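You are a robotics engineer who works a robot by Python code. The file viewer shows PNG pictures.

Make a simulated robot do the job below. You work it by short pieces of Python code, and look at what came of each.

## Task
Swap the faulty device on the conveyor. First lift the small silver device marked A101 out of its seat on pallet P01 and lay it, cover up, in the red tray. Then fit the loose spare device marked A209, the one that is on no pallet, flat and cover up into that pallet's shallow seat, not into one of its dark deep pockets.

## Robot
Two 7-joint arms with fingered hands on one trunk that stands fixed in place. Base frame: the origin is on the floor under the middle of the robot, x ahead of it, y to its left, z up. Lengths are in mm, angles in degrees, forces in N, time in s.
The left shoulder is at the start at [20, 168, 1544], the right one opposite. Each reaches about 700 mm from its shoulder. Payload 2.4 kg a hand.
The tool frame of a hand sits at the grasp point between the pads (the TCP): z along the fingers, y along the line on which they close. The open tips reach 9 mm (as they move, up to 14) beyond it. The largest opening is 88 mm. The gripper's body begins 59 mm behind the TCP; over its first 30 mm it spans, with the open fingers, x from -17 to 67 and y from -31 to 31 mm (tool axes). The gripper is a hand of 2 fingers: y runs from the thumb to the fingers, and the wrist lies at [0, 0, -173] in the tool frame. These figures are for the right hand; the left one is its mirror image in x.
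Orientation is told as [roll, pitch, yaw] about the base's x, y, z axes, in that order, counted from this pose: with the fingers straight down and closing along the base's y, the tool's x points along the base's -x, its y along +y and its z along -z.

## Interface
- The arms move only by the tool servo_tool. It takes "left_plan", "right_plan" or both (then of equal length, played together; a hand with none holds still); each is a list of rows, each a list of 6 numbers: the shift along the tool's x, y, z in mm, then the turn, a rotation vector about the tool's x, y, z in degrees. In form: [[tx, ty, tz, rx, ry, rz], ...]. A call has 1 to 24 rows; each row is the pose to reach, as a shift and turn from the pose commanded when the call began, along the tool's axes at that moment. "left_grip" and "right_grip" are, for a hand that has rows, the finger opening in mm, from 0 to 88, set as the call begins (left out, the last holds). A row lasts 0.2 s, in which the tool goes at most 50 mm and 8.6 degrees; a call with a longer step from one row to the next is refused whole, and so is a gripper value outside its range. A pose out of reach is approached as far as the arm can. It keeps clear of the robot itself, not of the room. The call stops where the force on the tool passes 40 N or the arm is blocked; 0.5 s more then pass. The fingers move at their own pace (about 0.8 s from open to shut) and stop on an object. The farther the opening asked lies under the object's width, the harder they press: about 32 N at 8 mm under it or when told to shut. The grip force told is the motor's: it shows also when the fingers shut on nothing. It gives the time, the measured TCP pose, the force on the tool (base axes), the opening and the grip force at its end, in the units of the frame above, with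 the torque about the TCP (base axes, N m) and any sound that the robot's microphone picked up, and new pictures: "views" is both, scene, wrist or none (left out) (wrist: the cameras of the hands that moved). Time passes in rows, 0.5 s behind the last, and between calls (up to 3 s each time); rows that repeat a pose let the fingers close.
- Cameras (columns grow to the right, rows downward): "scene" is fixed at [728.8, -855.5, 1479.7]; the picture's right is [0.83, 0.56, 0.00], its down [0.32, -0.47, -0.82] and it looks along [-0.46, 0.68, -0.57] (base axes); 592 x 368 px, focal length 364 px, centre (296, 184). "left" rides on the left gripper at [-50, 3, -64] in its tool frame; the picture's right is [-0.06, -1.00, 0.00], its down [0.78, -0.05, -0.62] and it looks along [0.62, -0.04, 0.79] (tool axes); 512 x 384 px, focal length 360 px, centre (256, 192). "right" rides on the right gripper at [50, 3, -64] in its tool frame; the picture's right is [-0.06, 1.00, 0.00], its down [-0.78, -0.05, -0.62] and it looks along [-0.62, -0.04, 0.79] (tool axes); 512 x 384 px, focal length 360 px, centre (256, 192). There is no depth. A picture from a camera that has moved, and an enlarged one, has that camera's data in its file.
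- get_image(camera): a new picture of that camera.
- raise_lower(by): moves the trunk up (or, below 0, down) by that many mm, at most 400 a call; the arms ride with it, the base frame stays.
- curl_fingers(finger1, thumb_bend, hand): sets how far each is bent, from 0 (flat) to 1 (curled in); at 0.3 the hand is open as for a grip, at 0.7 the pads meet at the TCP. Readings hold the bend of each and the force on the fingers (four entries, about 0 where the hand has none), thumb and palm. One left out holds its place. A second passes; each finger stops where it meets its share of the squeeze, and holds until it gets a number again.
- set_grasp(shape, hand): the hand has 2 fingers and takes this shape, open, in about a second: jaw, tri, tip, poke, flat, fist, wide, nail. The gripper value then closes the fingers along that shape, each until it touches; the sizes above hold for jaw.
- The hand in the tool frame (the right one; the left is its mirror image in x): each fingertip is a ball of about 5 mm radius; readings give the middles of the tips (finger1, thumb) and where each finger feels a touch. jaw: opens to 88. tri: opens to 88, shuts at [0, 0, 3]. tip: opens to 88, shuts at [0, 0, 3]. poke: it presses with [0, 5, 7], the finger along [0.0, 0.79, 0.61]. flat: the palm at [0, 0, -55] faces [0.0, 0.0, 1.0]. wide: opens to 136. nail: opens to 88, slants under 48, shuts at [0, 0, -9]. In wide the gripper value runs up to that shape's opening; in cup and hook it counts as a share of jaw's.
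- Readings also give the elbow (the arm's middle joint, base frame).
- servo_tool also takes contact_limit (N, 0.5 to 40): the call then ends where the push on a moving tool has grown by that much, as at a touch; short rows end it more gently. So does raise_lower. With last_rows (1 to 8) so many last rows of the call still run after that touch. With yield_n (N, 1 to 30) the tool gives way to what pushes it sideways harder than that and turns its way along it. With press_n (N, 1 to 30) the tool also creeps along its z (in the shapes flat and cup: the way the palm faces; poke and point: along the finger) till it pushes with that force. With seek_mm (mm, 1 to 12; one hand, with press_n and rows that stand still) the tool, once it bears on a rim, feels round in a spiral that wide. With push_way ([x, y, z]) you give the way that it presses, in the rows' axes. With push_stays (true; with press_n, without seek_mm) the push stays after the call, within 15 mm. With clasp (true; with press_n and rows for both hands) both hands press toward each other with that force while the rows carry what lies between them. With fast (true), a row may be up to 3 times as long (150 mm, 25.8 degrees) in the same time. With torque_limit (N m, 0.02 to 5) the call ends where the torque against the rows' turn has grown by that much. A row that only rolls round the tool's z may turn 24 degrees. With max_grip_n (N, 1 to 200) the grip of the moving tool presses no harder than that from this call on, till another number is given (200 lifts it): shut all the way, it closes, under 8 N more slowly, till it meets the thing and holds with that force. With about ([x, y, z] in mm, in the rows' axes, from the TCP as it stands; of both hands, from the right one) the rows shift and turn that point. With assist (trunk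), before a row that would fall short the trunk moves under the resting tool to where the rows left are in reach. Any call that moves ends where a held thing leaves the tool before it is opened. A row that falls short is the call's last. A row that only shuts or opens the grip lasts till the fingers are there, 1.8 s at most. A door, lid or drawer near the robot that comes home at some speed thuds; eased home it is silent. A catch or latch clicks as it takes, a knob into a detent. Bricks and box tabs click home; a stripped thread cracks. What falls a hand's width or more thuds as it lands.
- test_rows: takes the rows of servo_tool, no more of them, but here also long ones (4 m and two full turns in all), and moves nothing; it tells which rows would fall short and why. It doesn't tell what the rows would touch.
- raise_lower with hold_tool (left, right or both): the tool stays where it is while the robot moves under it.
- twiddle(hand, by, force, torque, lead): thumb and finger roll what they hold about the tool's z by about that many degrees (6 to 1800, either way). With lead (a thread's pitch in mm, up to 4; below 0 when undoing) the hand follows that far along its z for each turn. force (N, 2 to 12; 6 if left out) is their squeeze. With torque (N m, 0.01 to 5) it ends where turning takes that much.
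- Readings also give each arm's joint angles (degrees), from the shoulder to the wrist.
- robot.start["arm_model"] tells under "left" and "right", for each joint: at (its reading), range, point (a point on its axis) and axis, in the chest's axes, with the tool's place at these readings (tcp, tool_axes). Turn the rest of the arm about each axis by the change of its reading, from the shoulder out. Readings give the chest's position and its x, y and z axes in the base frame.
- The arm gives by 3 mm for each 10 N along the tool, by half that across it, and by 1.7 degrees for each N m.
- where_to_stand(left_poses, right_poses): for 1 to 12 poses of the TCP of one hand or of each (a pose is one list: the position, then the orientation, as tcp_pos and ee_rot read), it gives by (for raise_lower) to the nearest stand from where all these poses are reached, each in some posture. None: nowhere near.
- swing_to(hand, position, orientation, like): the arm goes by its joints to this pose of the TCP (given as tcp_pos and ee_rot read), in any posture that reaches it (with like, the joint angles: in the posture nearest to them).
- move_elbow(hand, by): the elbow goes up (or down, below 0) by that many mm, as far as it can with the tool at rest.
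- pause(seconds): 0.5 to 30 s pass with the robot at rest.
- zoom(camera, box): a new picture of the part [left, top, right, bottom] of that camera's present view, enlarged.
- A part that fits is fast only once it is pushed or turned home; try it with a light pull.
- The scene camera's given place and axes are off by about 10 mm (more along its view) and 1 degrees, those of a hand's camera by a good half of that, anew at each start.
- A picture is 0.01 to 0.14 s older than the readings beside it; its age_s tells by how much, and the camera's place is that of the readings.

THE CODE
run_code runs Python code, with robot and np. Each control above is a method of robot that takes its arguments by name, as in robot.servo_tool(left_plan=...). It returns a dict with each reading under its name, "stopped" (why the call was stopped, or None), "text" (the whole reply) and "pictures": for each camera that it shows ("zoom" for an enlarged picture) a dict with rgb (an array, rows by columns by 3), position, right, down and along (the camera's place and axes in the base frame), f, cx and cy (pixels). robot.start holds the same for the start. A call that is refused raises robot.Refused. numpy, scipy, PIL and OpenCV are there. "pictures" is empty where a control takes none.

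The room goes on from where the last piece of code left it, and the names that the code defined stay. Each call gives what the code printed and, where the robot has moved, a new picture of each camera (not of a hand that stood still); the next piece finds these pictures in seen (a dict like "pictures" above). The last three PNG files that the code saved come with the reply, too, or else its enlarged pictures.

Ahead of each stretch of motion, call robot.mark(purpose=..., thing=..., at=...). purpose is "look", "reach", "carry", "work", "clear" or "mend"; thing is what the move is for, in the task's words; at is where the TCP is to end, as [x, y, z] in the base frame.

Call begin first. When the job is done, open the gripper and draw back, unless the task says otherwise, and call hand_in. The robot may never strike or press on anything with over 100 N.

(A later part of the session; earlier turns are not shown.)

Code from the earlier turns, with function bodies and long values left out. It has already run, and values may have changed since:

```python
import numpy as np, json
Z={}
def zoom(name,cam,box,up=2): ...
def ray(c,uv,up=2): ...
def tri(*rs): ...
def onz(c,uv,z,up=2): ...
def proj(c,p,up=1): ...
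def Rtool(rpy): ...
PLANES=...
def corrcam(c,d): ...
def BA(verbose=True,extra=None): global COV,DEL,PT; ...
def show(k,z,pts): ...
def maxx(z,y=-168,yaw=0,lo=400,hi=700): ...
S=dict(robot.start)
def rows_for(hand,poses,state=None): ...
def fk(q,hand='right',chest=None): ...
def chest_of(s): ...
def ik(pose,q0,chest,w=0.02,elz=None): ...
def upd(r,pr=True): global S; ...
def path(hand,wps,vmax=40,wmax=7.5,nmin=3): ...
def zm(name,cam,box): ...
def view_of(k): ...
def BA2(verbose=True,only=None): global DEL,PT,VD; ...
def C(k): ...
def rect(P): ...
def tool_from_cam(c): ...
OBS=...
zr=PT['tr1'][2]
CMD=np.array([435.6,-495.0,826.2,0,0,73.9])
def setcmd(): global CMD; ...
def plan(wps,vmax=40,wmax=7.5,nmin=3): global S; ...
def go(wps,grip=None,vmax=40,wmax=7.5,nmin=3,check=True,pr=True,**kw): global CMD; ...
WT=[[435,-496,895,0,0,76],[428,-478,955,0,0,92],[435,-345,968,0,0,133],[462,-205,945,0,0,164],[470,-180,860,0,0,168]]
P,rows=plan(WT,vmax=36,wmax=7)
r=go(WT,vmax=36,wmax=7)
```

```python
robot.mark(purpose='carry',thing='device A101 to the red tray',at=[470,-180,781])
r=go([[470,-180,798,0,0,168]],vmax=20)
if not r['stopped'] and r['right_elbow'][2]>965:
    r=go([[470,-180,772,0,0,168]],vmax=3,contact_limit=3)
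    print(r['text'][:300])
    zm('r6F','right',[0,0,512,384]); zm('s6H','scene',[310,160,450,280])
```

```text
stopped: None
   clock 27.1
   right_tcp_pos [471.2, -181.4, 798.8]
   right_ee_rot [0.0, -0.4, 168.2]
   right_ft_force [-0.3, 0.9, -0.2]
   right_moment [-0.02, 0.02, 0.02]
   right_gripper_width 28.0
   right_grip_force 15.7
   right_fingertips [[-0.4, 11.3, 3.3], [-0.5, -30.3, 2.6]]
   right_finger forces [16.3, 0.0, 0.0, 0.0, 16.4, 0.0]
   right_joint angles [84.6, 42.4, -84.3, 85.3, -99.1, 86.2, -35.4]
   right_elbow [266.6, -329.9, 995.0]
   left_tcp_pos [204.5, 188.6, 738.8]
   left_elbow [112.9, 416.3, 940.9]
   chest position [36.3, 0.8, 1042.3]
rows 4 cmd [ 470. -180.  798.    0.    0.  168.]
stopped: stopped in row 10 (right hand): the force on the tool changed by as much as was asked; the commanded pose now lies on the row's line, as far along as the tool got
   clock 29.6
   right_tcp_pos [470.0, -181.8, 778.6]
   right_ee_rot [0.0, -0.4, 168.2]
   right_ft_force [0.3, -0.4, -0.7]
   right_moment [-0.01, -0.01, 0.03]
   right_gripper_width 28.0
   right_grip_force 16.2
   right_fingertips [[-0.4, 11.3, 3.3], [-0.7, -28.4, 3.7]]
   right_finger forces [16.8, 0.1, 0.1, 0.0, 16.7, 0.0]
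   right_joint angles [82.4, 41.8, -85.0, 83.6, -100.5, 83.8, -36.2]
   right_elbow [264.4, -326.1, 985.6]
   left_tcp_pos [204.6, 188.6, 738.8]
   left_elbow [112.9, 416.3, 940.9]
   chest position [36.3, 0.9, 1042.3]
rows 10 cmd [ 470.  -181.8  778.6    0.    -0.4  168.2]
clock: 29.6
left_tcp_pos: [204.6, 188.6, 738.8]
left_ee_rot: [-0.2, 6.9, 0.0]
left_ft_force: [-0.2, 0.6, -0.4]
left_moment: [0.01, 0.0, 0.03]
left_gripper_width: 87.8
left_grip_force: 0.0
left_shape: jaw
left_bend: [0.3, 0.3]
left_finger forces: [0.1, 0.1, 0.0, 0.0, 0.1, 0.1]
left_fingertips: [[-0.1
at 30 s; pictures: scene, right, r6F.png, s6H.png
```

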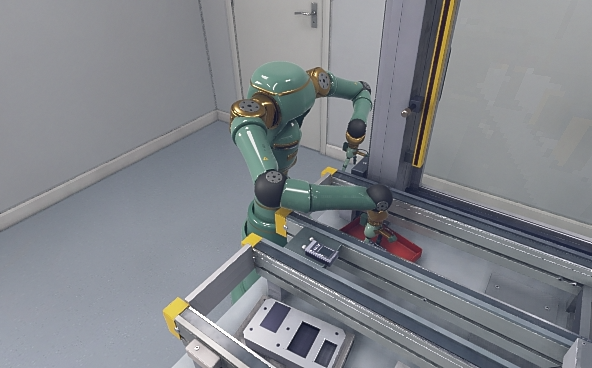

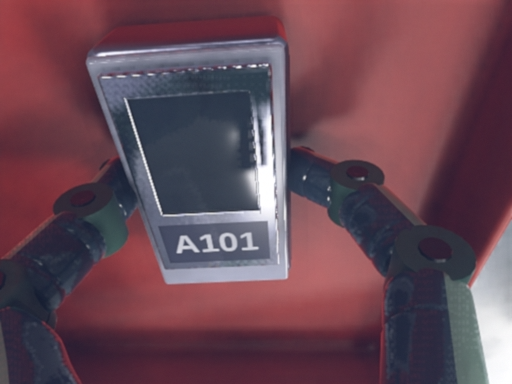

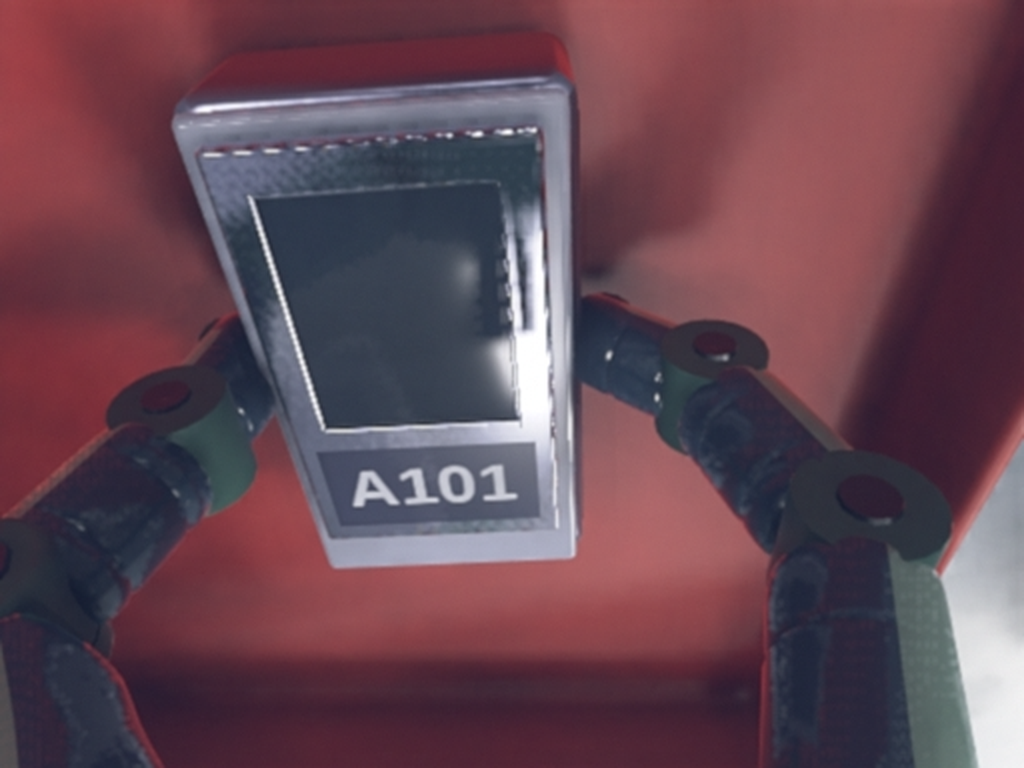

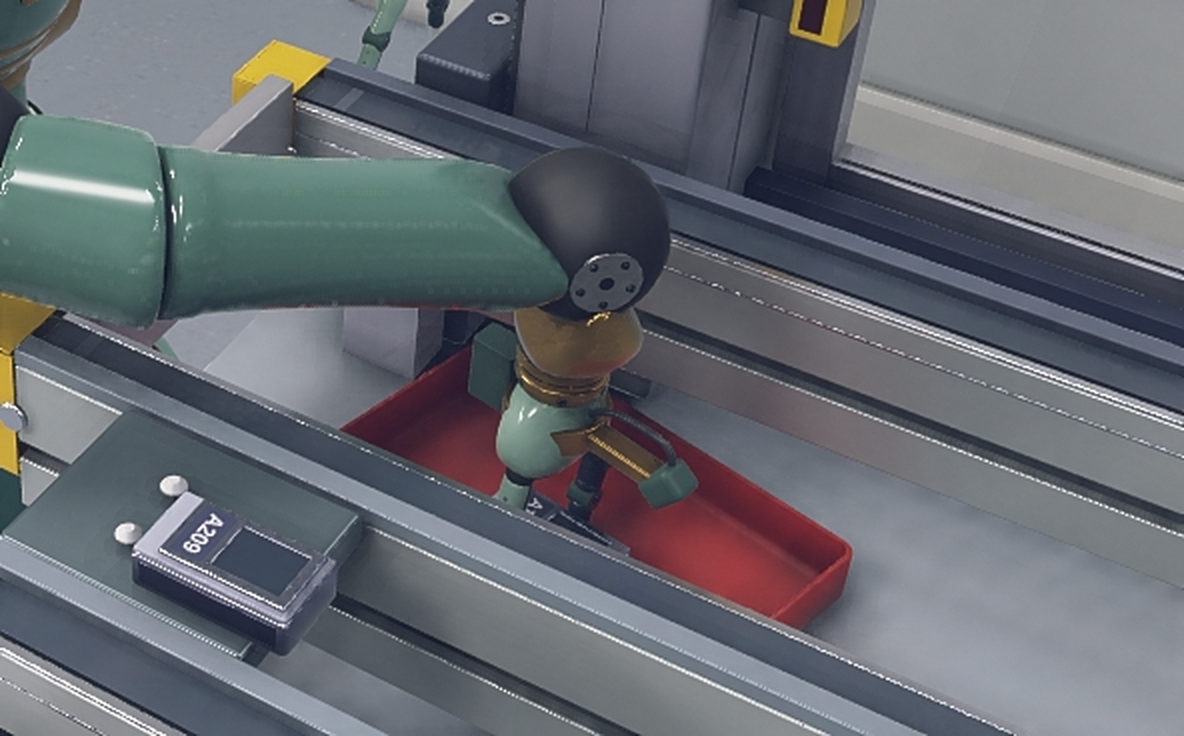

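```python
robot.mark(purpose='clear',thing='device A101 in the red tray',at=[470,-181.8,778.6])
r=upd(robot.servo_tool(right_plan=[[0]*6],right_grip=62))
zm('r7F','right',[0,0,512,384])
WB=[[468,-184,880,0,0,169],[458,-215,950,0,0,173],[440,-340,972,0,0,179],[435,-377,950,0,0,180]]
P,rows=plan(WB,vmax=36,wmax=7);print(len(rows));print(P);print(robot.test_rows(right_plan=rows)['text'])
```

```text
stopped: None
   clock 30.9
   right_tcp_pos [469.5, -180.7, 778.4]
   right_ee_rot [0.0, -0.4, 168.2]
   right_ft_force [-0.6, 0.4, -0.5]
   right_moment [0.01, -0.03, 0.04]
   right_gripper_width 62.9
   right_grip_force 0.0
   right_fingertips [[-0.3, 36.3, 3.0], [-1.0, -38.0, 3.5]]
   right_finger forces [0.0, 0.1, 0.0, 0.0, 0.0, 0.1]
   right_joint angles [82.3, 41.8, -85.0, 83.7, -100.5, 83.6, -36.1]
   right_elbow [266.1, -326.9, 985.6]
   left_tcp_pos [204.5, 188.6, 738.8]
   left_elbow [112.9, 416.3, 940.9]
   chest position [36.3, 0.9, 1042.3]
12
[[ 469.9 -181.9  797.4    0.    -0.3  168.2]
 [ 469.6 -182.2  822.     0.    -0.2  168.4]
 [ 469.  -182.9  850.8    0.    -0.   168.6]
 [ 467.9 -184.1  882.2    0.     0.   169. ]
 [ 464.1 -194.1  919.9    0.     0.   170.6]
 [ 458.5 -213.   948.7    0.     0.   172.8]
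 [ 453.4 -239.6  959.1    0.     0.   174.7]
 [ 448.3 -275.9  966.5    0.     0.   176.5]
 [ 443.7 -312.2  970.8    0.     0.   178. ]
 [ 439.9 -341.1  972.     0.     0.   179. ]
 [ 437.  -362.   962.4    0.     0.   179.6]
 [ 435.  -377.   950.     0.     0.   180. ]]
every row is in reach
right fingertips at the last pose, as now bent (base frame): [[434.0, -412.0, 946.0], [434.0, -339.0, 946.0]]
at 31 s; pictures: scene, right, r7F.png
```

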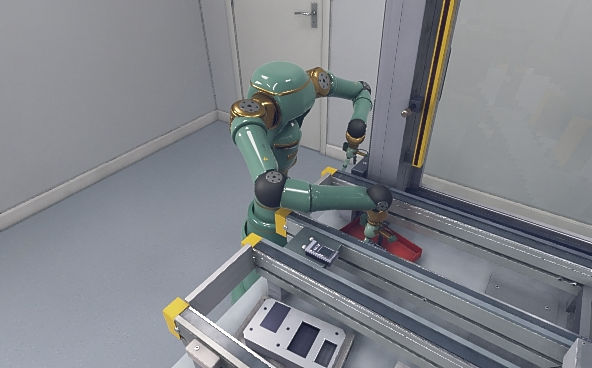

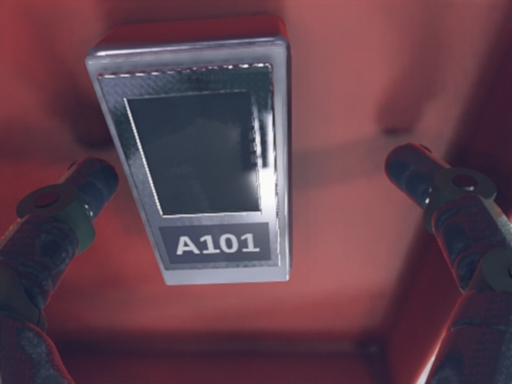

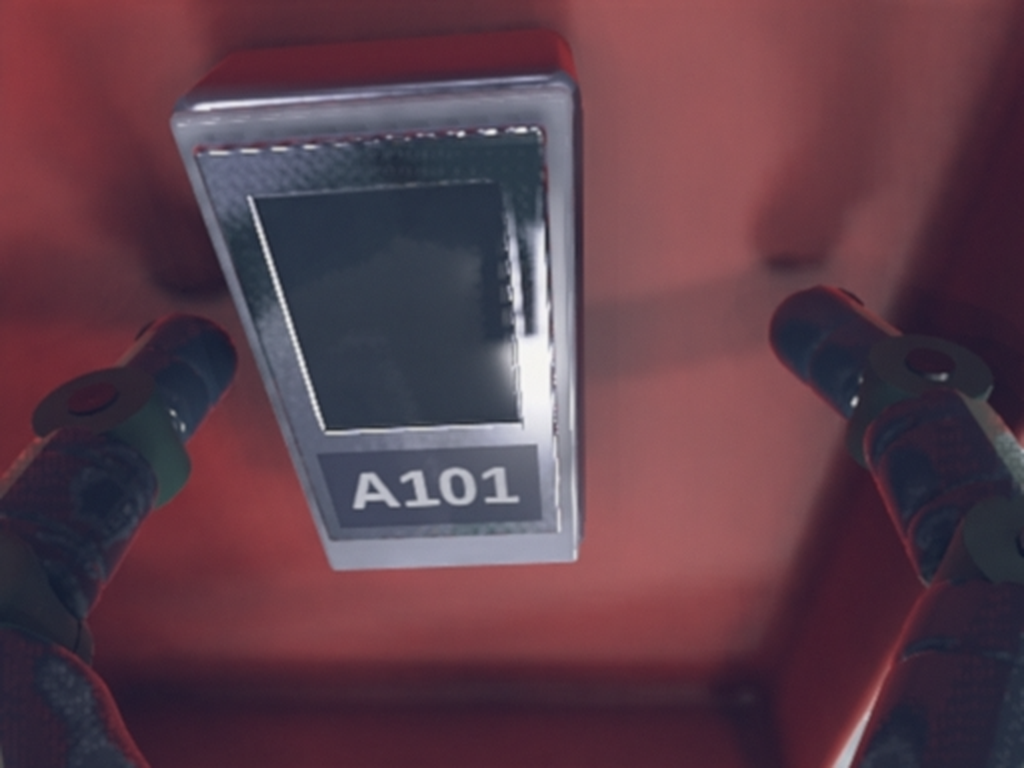

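```python
robot.mark(purpose='reach',thing='spare device A209',at=[435,-377,916])
r=go(WB,vmax=34,wmax=7)
zm('r8F','right',[0,0,512,384]); zm('s8H','scene',[270,180,430,290])
print(tool_from_cam(Z['r8F']))
for n in ('B_s1','B_s2','B_s3','B_s4','btn1','btn2'):print(n,proj(C('r8F'),PT[n],2))
```

```text
stopped: None
   clock 33.7
   right_tcp_pos [432.6, -376.6, 948.0]
   right_ee_rot [-0.1, 0.4, 179.8]
   right_ft_force [0.0, 0.1, -1.0]
   right_moment [0.0, -0.01, 0.03]
   right_gripper_width 62.1
   right_grip_force 0.1
   right_fingertips [[-0.3, 36.3, 3.0], [-1.0, -38.0, 3.5]]
   right_finger forces [0.0, 0.0, 0.0, 0.0, 0.0, 0.1]
   right_joint angles [99.5, 65.5, -74.8, 78.7, -92.6, 106.3, -76.9]
   right_elbow [190.4, -405.9, 1050.7]
   left_tcp_pos [204.5, 188.1, 739.0]
   left_elbow [112.9, 416.3, 940.9]
   chest position [37.3, -0.7, 1043.1]
rows 12 cmd [ 435. -377.  950.    0.    0.  180.]
(array([ 433.1, -375.7,  948.8]), array([  -0.1,    0.3, -180. ]))
B_s1 [437.9 258.5]
B_s2 [588.6 252. ]
B_s3 [591.   40.9]
B_s4 [410.2  51.2]
btn1 [380.4 419.8]
btn2 [534.7 414.3]
at 34 s; pictures: scene, right, r8F.png, s8H.png
```

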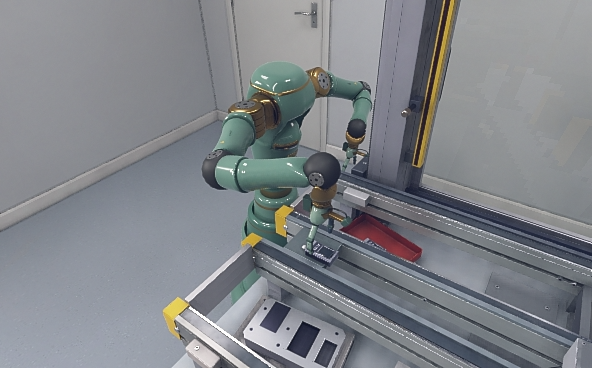

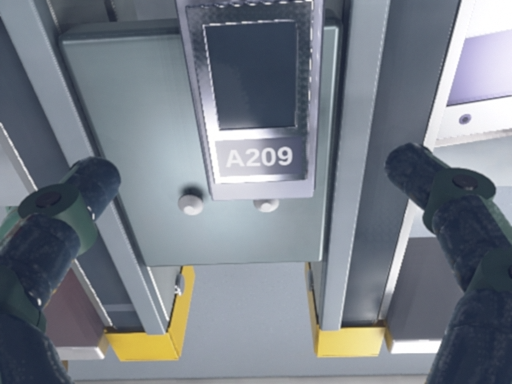

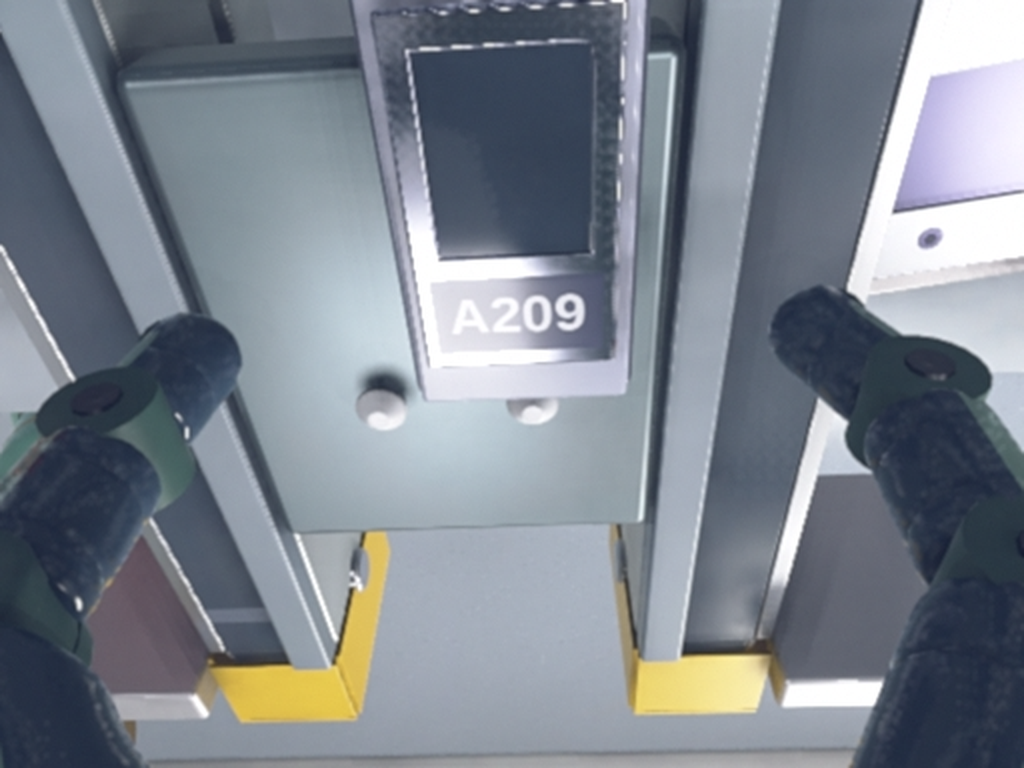

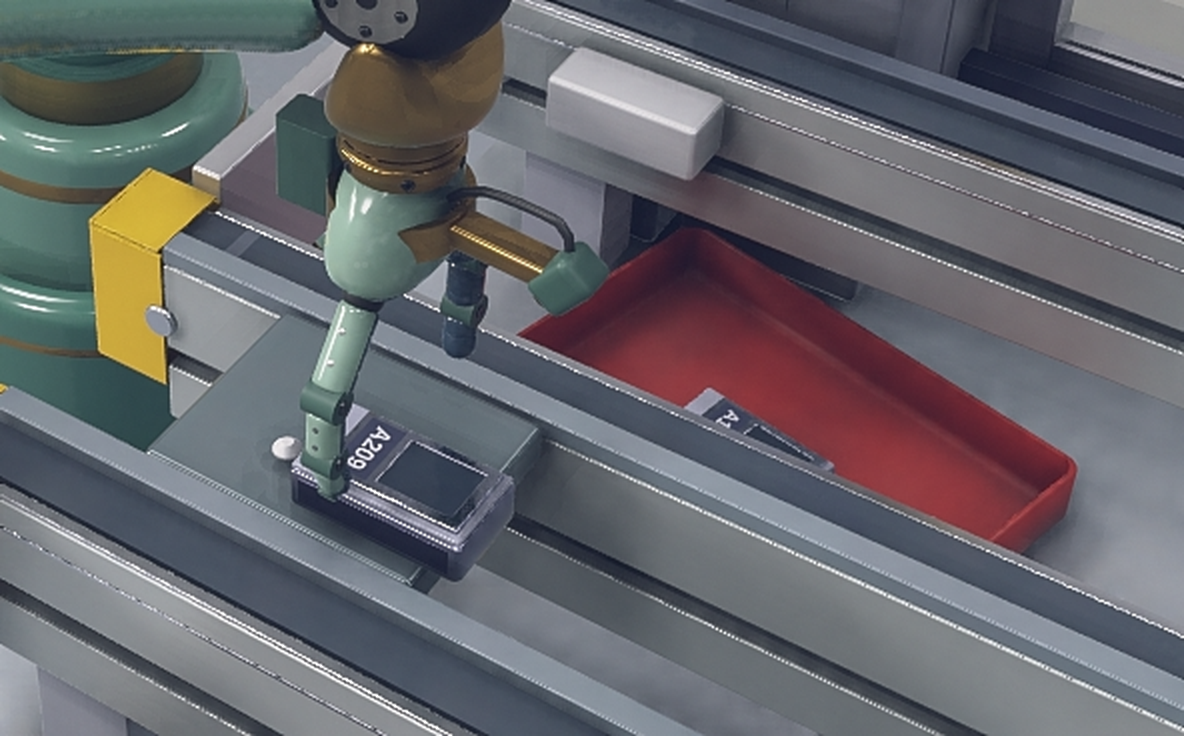

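```python
OBS+=[('r8F','B_s1',(437,259),3),('r8F','B_s2',(593,255),3),('r8F','B_s3',(593,41),3),('r8F','B_s4',(408,50),3),('r8F','btn1',(380,416),2),('r8F','btn2',(533,413),2),('r8F','scr3',(930,238),2),('r8F','y2a',(638,713),2.5),('r8F','y2c',(757,712),3)]
BA2(only='B_|seat|plate|btn')
for nm,ks in {'B':['B_s1','B_s2','B_s3','B_s4'],'seat':['seat4','seat3','seat2','seat1']}.items(): print(nm,rect([PT[k] for k in ks]))
for z in (900,903,906):
    show('r8F',z,[(697,0),(647,660),(780,0),(683,657)]);show('sB',z,[(0,353),(750,735),(0,410),(600,735)])
show('r8F',920,[(424,401),(628,395),(352,0),(646,0)])
```

```text
cost 29.378903338536453 317
[[ -0.64  -1.54   0.39  -4.08 -12.97   4.09]
 [ -0.34  -0.02  -0.62   0.82   1.46   0.39]
 [ -0.06  -0.21  -0.15   2.3   -0.72  -3.82]]
[0.1  0.1  0.11 0.45 0.58 0.58]
{0: [-0.04, -0.01, -0.02, -0.21, 0.02, 0.11], 1: [0.0, -0.02, 0.0, 0.05, 0.13, -0.13], 2: [0.02, -0.01, -0.02, -0.03, -0.04, 0.12], 3: [0.01, 0.05, -0.01, 0.2, -0.08, -0.09], 8: [-0.01, -0.02, 0.02, -0.0, -0.01, 0.0]}
B_s1 [ 433.  -365.5  923. ] [0.4 0.4 0.8]
B_s2 [ 432.7 -386.9  922.9] [0.4 0.4 0.8]
B_s3 [ 460.3 -386.8  923. ] [0.4 0.4 0.8]
B_s4 [ 460.4 -365.4  923.1] [0.4 0.4 0.8]
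btn1 [ 392.5 -348.3  909.9] [0.4 0.4 0.8]
btn2 [ 392.4 -377.8  910.1] [0.4 0.4 0.8]
plate [ 453.8 -318.4  902. ] [0.8 0.7 1.2]
seat1 [ 388.3 -538.4  810.6] [0.6 0.5 1. ]
seat2 [ 426.5 -533.2  810.8] [0.5 0.5 1. ]
seat3 [ 417.8 -466.5  810.6] [0.5 0.5 1. ]
seat4 [ 379.  -471.8  810.7] [0.5 0.5 1. ]
B (array([ 446.6, -376.1,  923. ]), np.float64(27.49473629871329), np.float64(21.366505437939868), np.float64(-179.88186101277338), np.float64(-90.48697420181081))
seat (array([ 402.9, -502.5,  810.7]), np.float64(67.25626083046747), np.float64(38.83964769687047), np.float64(97.71401069865155), np.float64(7.747244817994142))
r8F 900 [[459.4, -403.3], [289.2, -406.3], [458.8, -415.0], [290.4, -416.4]]
sB 900 [[340.9, -400.7], [473.6, -400.6], [348.1, -410.2], [456.3, -412.4]]
r8F 903 [[460.0, -402.7], [294.3, -405.6], [459.4, -414.1], [295.4, -415.5]]
sB 903 [[342.8, -403.0], [474.9, -402.8], [350.0, -412.4], [457.6, -414.7]]
r8F 906 [[460.6, -402.1], [299.4, -404.9], [460.0, -413.1], [300.5, -414.5]]
sB 906 [[344.7, -405.2], [476.1, -405.1], [351.9, -414.6], [458.9, -416.9]]
r8F 920 [[404.6, -359.4], [404.2, -393.7], [465.5, -359.0], [463.6, -393.2]]
at 34 s; pictures: none, as the robot has not moved
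```

```python
CMD=np.array([433.2,-375.9,949.3,-0.1,0.35,179.9])
robot.mark(purpose='reach',thing='spare device A209',at=[435.5,-376.3,916])
r=go([[435.5,-376.3,916,0,0,180]],grip=50,vmax=10,contact_limit=6)
if r and not r['stopped']:
    r=upd(robot.servo_tool(right_plan=[[0]*6],right_grip=25,max_grip_n=16))
    print(r.get('right_touch'))
    zm('r9F','right',[0,0,512,384]); zm('s9H','scene',[280,205,380,280])
```

```text
stopped: None
   clock 35.5
   right_tcp_pos [435.4, -375.6, 915.3]
   right_ee_rot [0.2, -0.2, 179.7]
   right_ft_force [0.0, -0.4, -0.2]
   right_moment [-0.01, 0.0, -0.03]
   right_gripper_width 49.7
   right_grip_force 0.0
   right_fingertips [[0.1, 30.3, 3.4], [0.0, -30.6, 3.8]]
   right_finger forces [0.0, 0.1, 0.0, 0.0, 0.0, 0.1]
   right_joint angles [95.1, 65.8, -75.9, 79.3, -93.4, 101.5, -76.8]
   right_elbow [187.1, -404.3, 1042.5]
   left_tcp_pos [204.5, 188.1, 738.9]
   left_elbow [112.9, 416.3, 940.9]
   chest position [37.3, -0.7, 1043.1]
rows 4 cmd [ 435.5 -376.3  916.     0.     0.   180. ]
stopped: None
   clock 37.1
   right_tcp_pos [436.6, -374.4, 915.9]
   right_ee_rot [0.2, -0.2, 179.7]
   right_ft_force [0.1, -0.3, -0.2]
   right_moment [-0.01, -0.02, 0.02]
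   right_gripper_width 31.9
   right_grip_force 16.1
   right_fingertips [[0.1, 19.9, 2.2], [0.0, -21.4, 2.1]]
   right_finger forces [15.0, 0.0, 0.0, 0.0, 15.0, 0.0]
   right_joint angles [95.1, 65.8, -75.9, 79.5, -93.4, 101.5, -76.5]
   right_elbow [187.1, -404.3, 1042.5]
   left_tcp_pos [204.5, 188.1, 738.9]
   left_elbow [112.9, 416.3, 940.9]
   chest position [37.4, -0.7, 1043.1]
[[0.1, 17.9, 3.1], [0.2, -18.1, 1.4]]
at 37 s; pictures: scene, right, r9F.png, s9H.png
```

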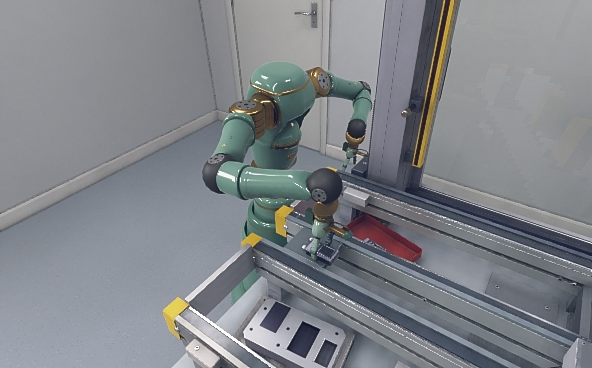

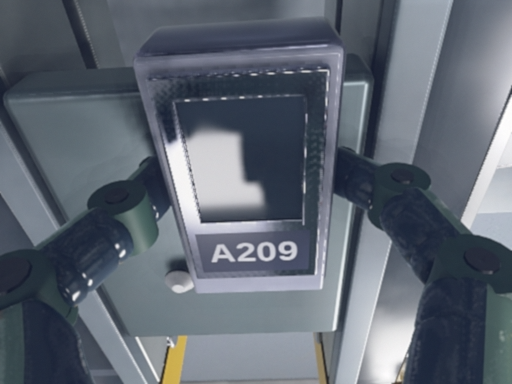

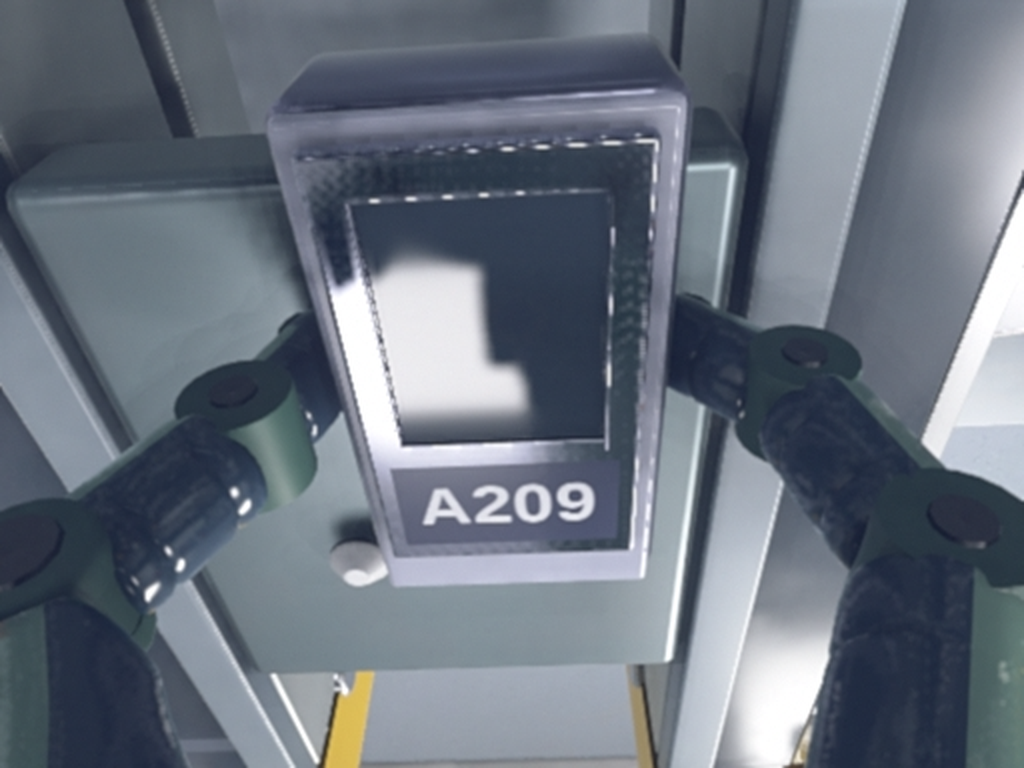

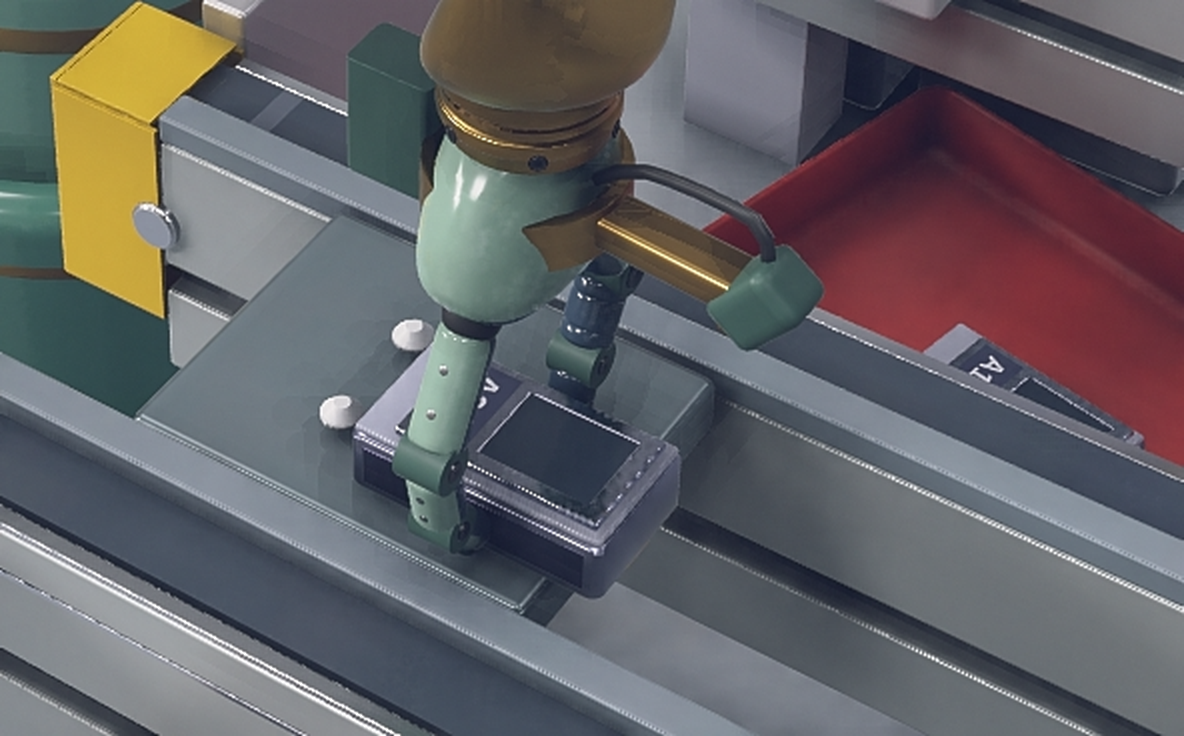

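```python
CMD=np.array([435.9,-375.3,915.8,0.1,-0.1,179.8])
robot.mark(purpose='carry',thing='spare device A209 to the shallow seat of pallet P01',at=[402.9,-502.5,823])
WS=[[435.5,-377,940,0,0,179],[428,-412,954,0,0,158],[410,-484,946,0,0,117],[403.5,-501,903,0,0,100.5],[402.9,-502.5,845,0,0,97.7]]
r=go(WS,vmax=26,wmax=6.5)
zm('r10F','right',[0,0,512,384]); zm('s10H','scene',[235,270,335,350])
print(tool_from_cam(Z['r10F']))
for n in ('seat1','seat2','seat3','seat4','scr2','scr3','screw','dp2','pk'):print(n,proj(C('r10F'),PT[n],2))
```

```text
stopped: None
   clock 40.9
   right_tcp_pos [402.7, -502.8, 845.5]
   right_ee_rot [0.2, 0.3, 97.9]
   right_ft_force [0.1, -0.4, 0.5]
   right_moment [0.0, 0.02, 0.04]
   right_gripper_width 31.7
   right_grip_force 15.9
   right_fingertips [[0.1, 19.9, 2.2], [0.0, -21.4, 2.1]]
   right_finger forces [14.8, 0.0, 0.0, 0.1, 14.8, 0.0]
   right_joint angles [85.1, 71.3, -76.5, 57.9, -94.5, 89.1, -21.8]
   right_elbow [162.6, -412.3, 1024.1]
   left_tcp_pos [202.7, 187.5, 739.1]
   left_elbow [114.6, 412.6, 947.2]
   chest position [36.4, -1.2, 1045.8]
rows 16 cmd [ 402.9 -502.5  845.     0.     0.    97.7]
(array([ 401.9, -503.1,  845.8]), array([-0. ,  0.4, 98. ]))
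seat1 [646.1 -34.1]
seat2 [331.  -15.7]
seat3 [406.1 403.6]
seat4 [623.5 396.3]
scr2 [ 758.8 -198.4]
scr3 [699.7 258. ]
screw [ 128.8 -220.6]
dp2 [-62.8 342.4]
pk [ -34.8 -209.4]
at 41 s; pictures: scene, right, r10F.png, s10H.png
```

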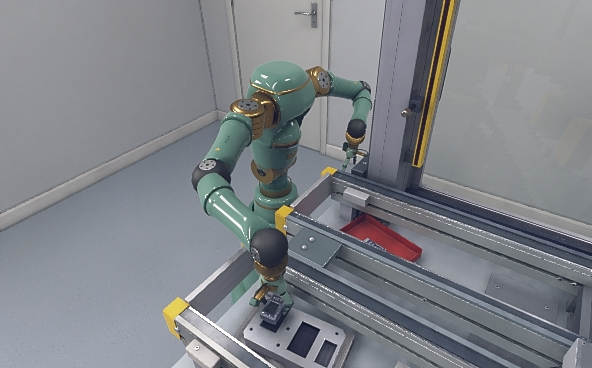

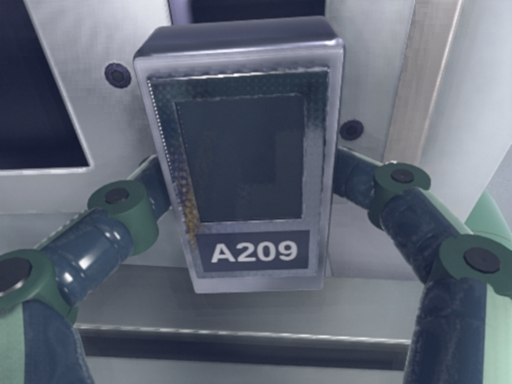

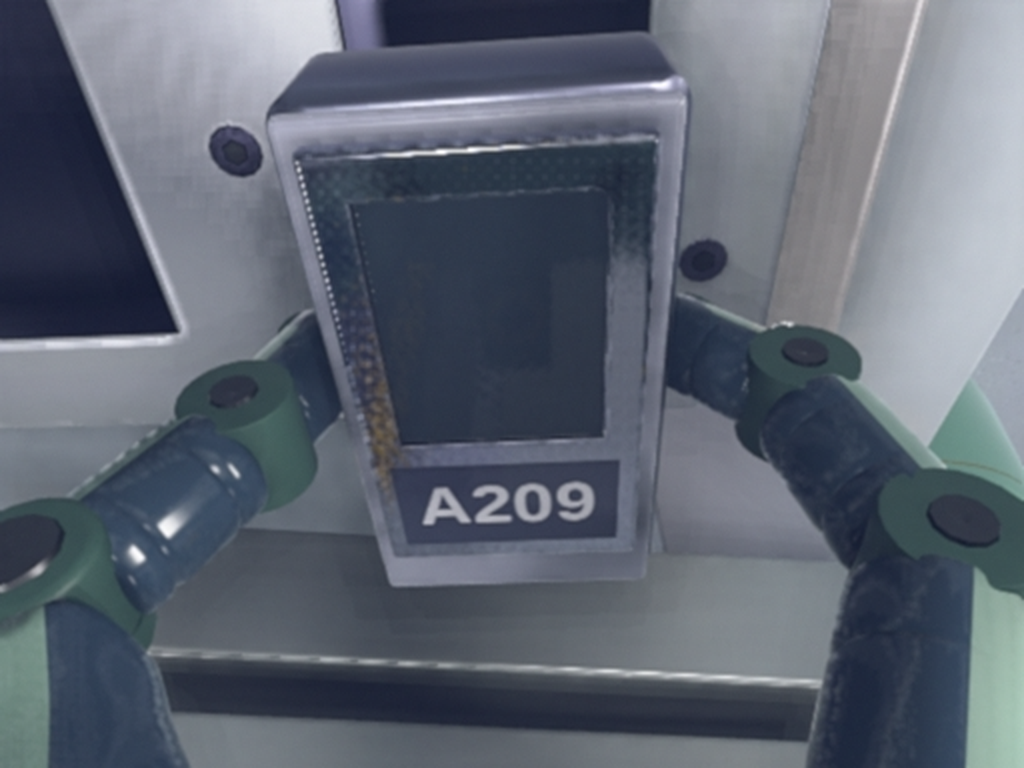

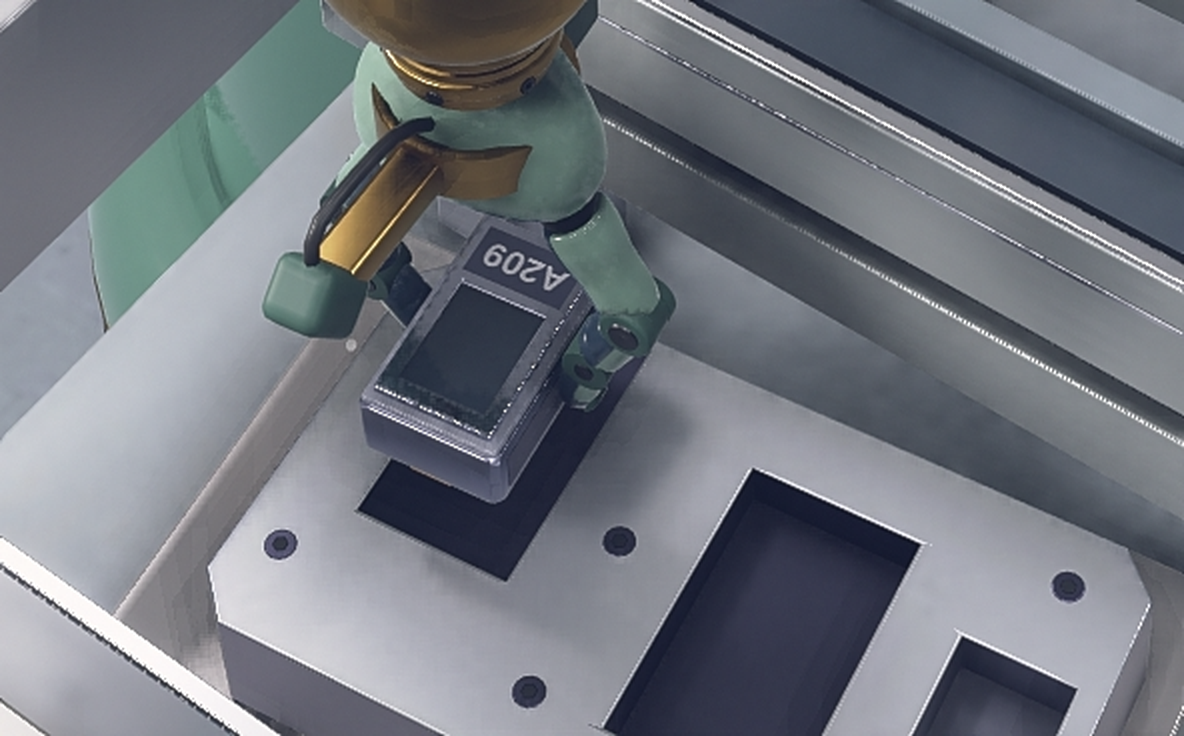

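```python
OBS+=[('r10F','scr3',(703,260),2),('r10F','scr5',(236,151),2),('s10H','scr5',(619,541),2),('r10F','dp1',(184,337),3),('s10H','dp1',(752,467),3),
('s10H','seat1',(356,510),2.5),('s10H','seat2',(507,581),2.5),('s10H','scr2',(280,544),2),('s10H','screw',(529,691),2),('s10H','dp2',(921,543),2.5),('s10H','scr4',(1068,587),2),
('r10F','H1',(403,446),3),('r10F','H2',(605,439),3),('r10F','H3',(611,188),3),('r10F','H4',(349,204),3),
('s10H','H1',(547,316),2.5),('s10H','H2',(463,280),2.5),('s10H','H3',(400,378),2.5),('s10H','H4',(484,417),2.5)]
PLANES[0]+=['scr5','dp1']
BA2(only='H|seat')
hc=rect([PT[k] for k in ('H1','H2','H3','H4')]);sc=rect([PT[k] for k in ('seat4','seat3','seat2','seat1')]);print(hc);print(sc)
ax=np.array([np.cos(np.radians(sc[3])),np.sin(np.radians(sc[3])),0]);ay=np.array([ax[1],-ax[0],0])
bc=hc[0]+10.9*ax;print('body centre',bc,'offset along, across',(bc-sc[0])@ax,(bc-sc[0])@ay)
def seatco(P): return np.round(np.c_[(P-sc[0])@ax,(P-sc[0])@ay],1).tolist()
print('seat edges',seatco(show('r10F',sc[0][2],[(337,0),(345,50),(651,0),(651,30)])))
zt=hc[0][2]-2.5
print('top outline',seatco(show('r10F',zt,[(390,587),(647,578),(688,95),(267,120)])))
print('bottom edge',seatco(show('r10F',zt-18,[(318,55),(650,32)])),seatco(show('s10H',zt-18,[(366,443),(500,504)])))
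```

```text
cost 31.101648953067297 363
[[ -0.62  -1.52   0.39  -4.29 -12.87   4.45]
 [ -0.35  -0.02  -0.61   0.82   1.5    0.36]
 [ -0.05  -0.2   -0.14   2.3   -0.72  -3.83]]
[0.09 0.1  0.11 0.45 0.57 0.57]
{0: [-0.03, -0.01, -0.02, -0.22, 0.01, 0.11], 1: [0.01, -0.01, 0.0, 0.06, 0.12, -0.13], 2: [0.01, -0.0, -0.03, 0.01, -0.01, 0.09], 3: [0.01, 0.06, -0.01, 0.29, -0.03, -0.14], 8: [-0.02, -0.02, 0.02, 0.02, 0.05, -0.0], 10: [0.01, -0.02, 0.0, -0.14, -0.12, 0.07]}
H1 [ 412.8 -497.   853.7] [0.5 0.9 1.3]
H2 [ 391.3 -500.   853.6] [0.7 1.3 1.8]
H3 [ 395.2 -527.3  852.4] [0.7 1.  2.3]
H4 [ 417.1 -524.7  853.7] [0.5 0.7 1.3]
seat1 [ 388.2 -538.3  810.9] [0.5 0.5 1. ]
seat2 [ 426.4 -533.1  811. ] [0.5 0.5 1. ]
seat3 [ 417.7 -466.5  810.9] [0.5 0.5 1. ]
seat4 [ 379.  -471.7  811. ] [0.5 0.5 1. ]
(array([ 404.1, -512.2,  853.4]), np.float64(27.817805165830602), np.float64(21.897939940479578), np.float64(98.41843282309827), np.float64(-172.592017526711))
(array([ 402.8, -502.4,  811. ]), np.float64(67.19578755491229), np.float64(38.857376265701), np.float64(97.67029987314281), np.float64(7.73786496982203))
body centre [ 402.6 -501.4  853.4] offset along, across 0.9733997636265032 -0.07572246209753719
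r10F 810.9526651978282 [[426.0, -531.6], [425.4, -525.8], [387.2, -534.9], [386.5, -531.5]]
seat edges [[-32.0, 19.1], [-26.2, 19.2], [-30.1, -19.8], [-26.7, -20.0]]
r10F 850.8644032303584 [[415.2, -468.0], [380.9, -473.1], [390.1, -535.0], [424.0, -530.1]]
top outline [[32.5, 16.9], [31.9, -17.8], [-30.6, -17.0], [-30.2, 17.3]]
r10F 832.8644032303584 [[423.7, -530.7], [390.7, -535.7]]
s10H 832.8644032303584 [[389.6, -534.5], [423.5, -529.5]]
bottom edge [[-30.8, 16.9], [-31.4, -16.5]] [[-30.1, -17.4], [-29.6, 16.9]]
at 41 s; pictures: none, as the robot has not moved
```

```python
robot.mark(purpose='carry',thing='spare device A209 to the shallow seat of pallet P01',at=[402.8,-503.3,822])
r=go([[402.8,-503.3,834,0,0,97.5],[402.8,-503.3,816,0,0,97.5]],vmax=2.8,contact_limit=4)
zm('r11F','right',[0,0,512,384]); zm('s11H','scene',[245,285,315,345])
print(tool_from_cam(Z['r11F']))
```

```text
stopped: stopped in row 11 (right hand): the force on the tool changed by as much as was asked; the commanded pose now lies on the row's line, as far along as the tool got
   clock 43.5
   right_tcp_pos [404.2, -505.0, 822.0]
   right_ee_rot [0.1, 0.1, 97.5]
   right_ft_force [0.5, 0.6, 0.4]
   right_moment [0.02, -0.04, -0.03]
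   right_gripper_width 31.6
   right_grip_force 15.6
   right_fingertips [[0.1, 19.9, 2.2], [-0.5, -20.0, 2.3]]
   right_finger forces [15.5, 0.0, 0.1, 0.0, 15.7, 0.1]
   right_joint angles [81.9, 69.7, -76.9, 55.0, -93.7, 85.5, -22.7]
   right_elbow [169.9, -412.8, 1018.3]
   left_tcp_pos [202.7, 187.7, 739.0]
   left_elbow [115.2, 413.3, 946.3]
   chest position [36.3, -0.9, 1045.8]
rows 11 cmd [ 404.2 -505.   822.     0.1    0.1   97.5]
(array([ 404. , -505. ,  822.6]), array([ 0.1,  0.2, 97.6]))
at 44 s; pictures: scene, right, r11F.png, s11H.png
```

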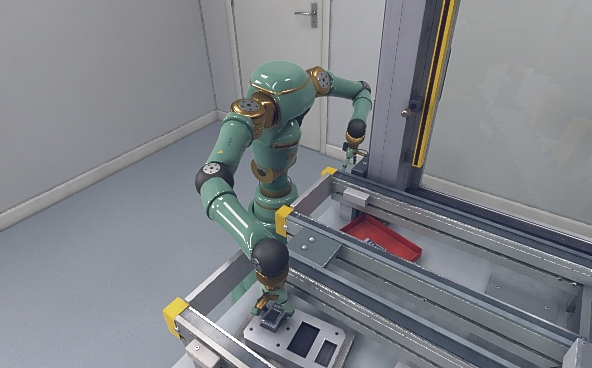

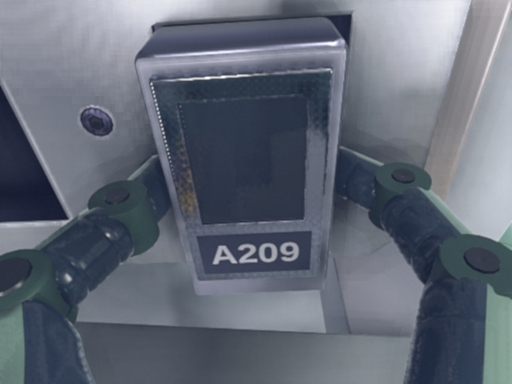

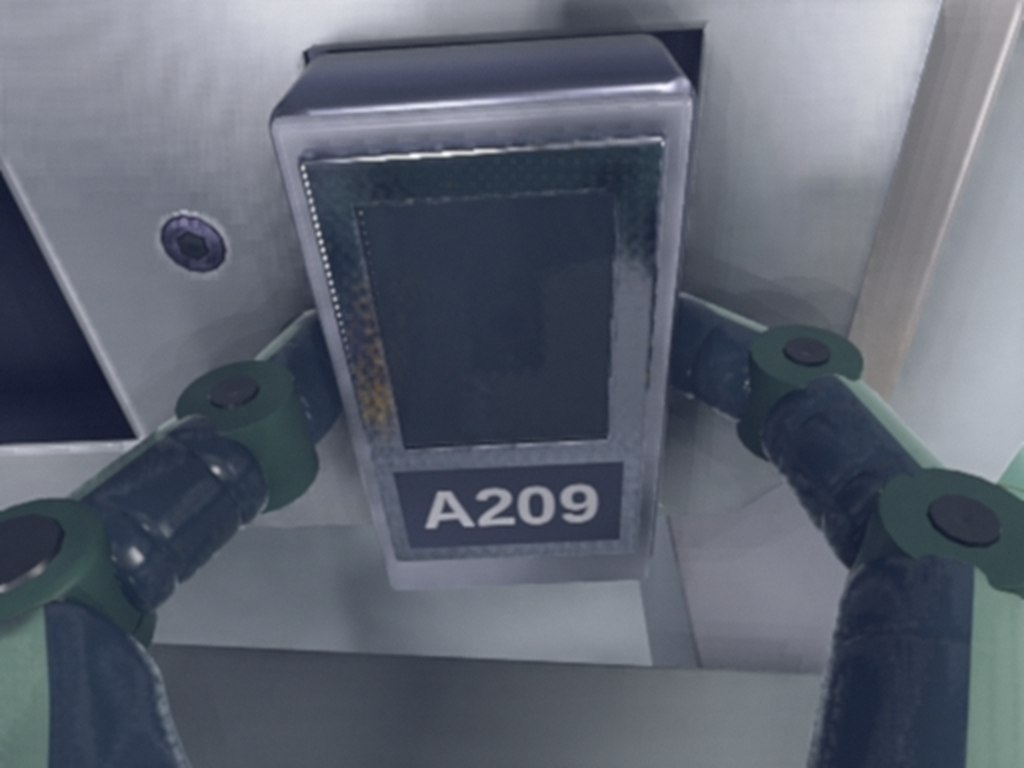

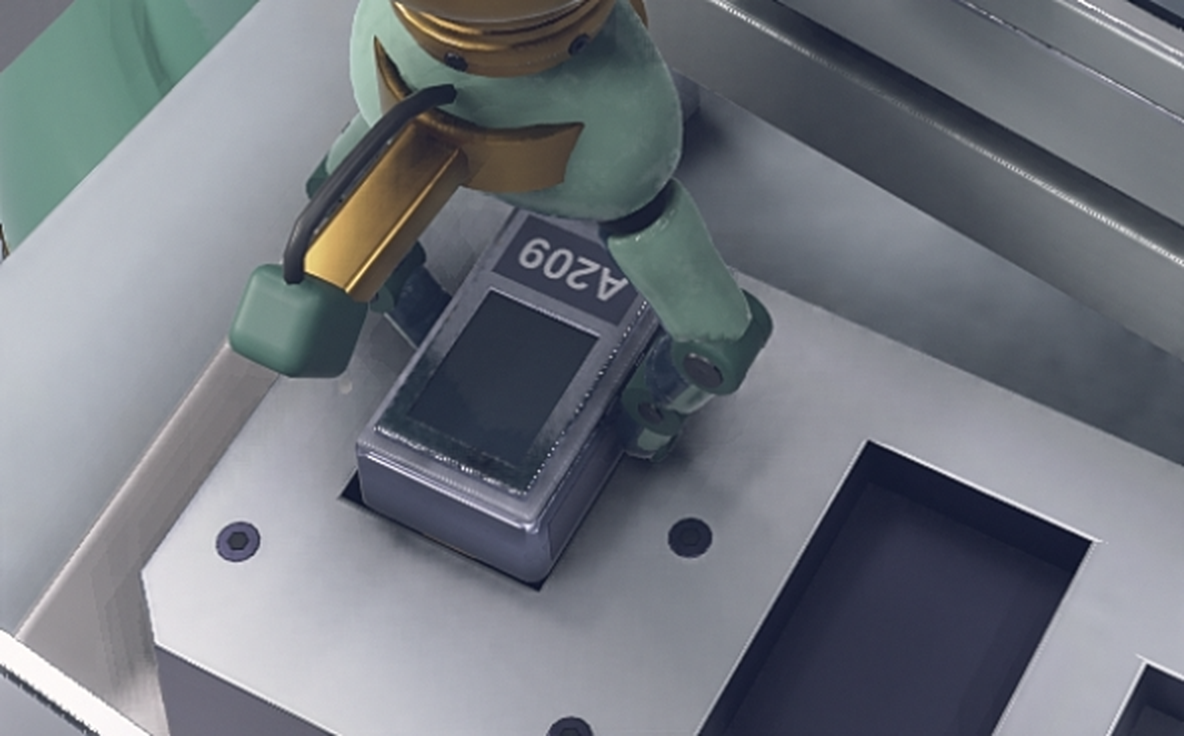

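```python
OBS+=[('r11F','scr5',(193,243),2),('r11F','seat1',(705,27),3),('r11F','seat2',(302,49),3),('s11H','scr5',(689,538),2),('s11H','scr2',(238,541),2),('s11H','seat1',(337,497),3),('s11H','seat2',(540,592),3),('s11H','dp1',(869,438),3),('s11H','dp2',(1095,540),3),
('r11F','K1',(406,450),3),('r11F','K2',(609,441),3),('r11F','K3',(615,189),3),('r11F','K4',(355,205),3),
('s11H','K1',(600,337),3),('s11H','K2',(491,289),3),('s11H','K3',(407,418),3),('s11H','K4',(517,469),3)]
BA2(only='K|H|A_|seat')
hc=rect([PT[k] for k in ('K1','K2','K3','K4')]);sc=rect([PT[k] for k in ('seat4','seat3','seat2','seat1')]);print(hc);print(sc)
bc=hc[0]+10.9*ax;print('body centre',bc,'offset along, across',(bc-sc[0])@ax,(bc-sc[0])@ay)
zm('s11C','scene',[258,308,294,340]);zm('r11C','right',[130,0,380,120])
```

```text
cost 34.64220609748219 403
[[ -0.61  -1.51   0.41  -4.56 -12.78   5.02]
 [ -0.35  -0.03  -0.61   0.85   1.68   0.34]
 [ -0.06  -0.17  -0.12   2.29  -0.72  -3.85]]
[0.09 0.09 0.11 0.45 0.57 0.56]
{0: [-0.03, -0.02, -0.02, -0.23, -0.01, 0.09], 1: [0.02, -0.01, 0.01, 0.06, 0.08, -0.12], 2: [0.02, -0.01, -0.03, 0.02, -0.0, -0.0], 3: [0.0, 0.06, -0.0, 0.36, -0.01, -0.26], 8: [-0.03, -0.0, 0.03, 0.08, 0.09, -0.04], 10: [0.01, -0.02, 0.0, -0.12, -0.05, -0.02], 11: [-0.01, -0.0, -0.01, -0.15, -0.08, 0.39]}
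A_s1 [ 428.1 -487.9  831.1] [0.4 0.4 0.9]
A_s2 [ 448.9 -494.   831.8] [0.5 0.4 0.9]
A_s3 [ 441.2 -520.7  832.1] [0.5 0.4 0.9]
A_s4 [ 420.7 -514.7  831.8] [0.5 0.4 0.9]
H1 [ 412.7 -497.   854.2] [0.5 0.9 1.2]
H2 [ 391.3 -500.   854.1] [0.7 1.3 1.7]
H3 [ 395.2 -527.4  853.2] [0.7 1.  2.2]
H4 [ 417.  -524.7  854.2] [0.5 0.7 1.3]
K1 [ 414.5 -499.2  831.5] [0.5 0.8 1.2]
K2 [ 393.2 -502.2  831.4] [0.7 1.2 1.6]
K3 [ 396.9 -529.2  830.1] [0.7 1.  2.2]
K4 [ 418.3 -526.6  831.1] [0.5 0.6 1.2]
seat1 [ 387.9 -538.3  811.5] [0.5 0.5 0.9]
seat2 [ 426.4 -533.1  811.5] [0.5 0.4 0.9]
seat3 [ 417.6 -466.6  811.5] [0.4 0.5 0.9]
seat4 [ 379.  -471.8  811.5] [0.4 0.5 0.9]
(array([ 405.7, -514.3,  831. ]), np.float64(27.50206456111651), np.float64(21.56197503043037), np.float64(97.84964215746157), np.float64(-172.51565978741388))
(array([ 402.7, -502.5,  811.5]), np.float64(67.16378114110339), np.float64(38.95542189028118), np.float64(97.5660578962576), np.float64(7.6772581858404285))
body centre [ 404.3 -503.5  831. ] offset along, across -1.255117282899556 1.3863342344846679
at 44 s; pictures: s11C.png, r11C.png
```

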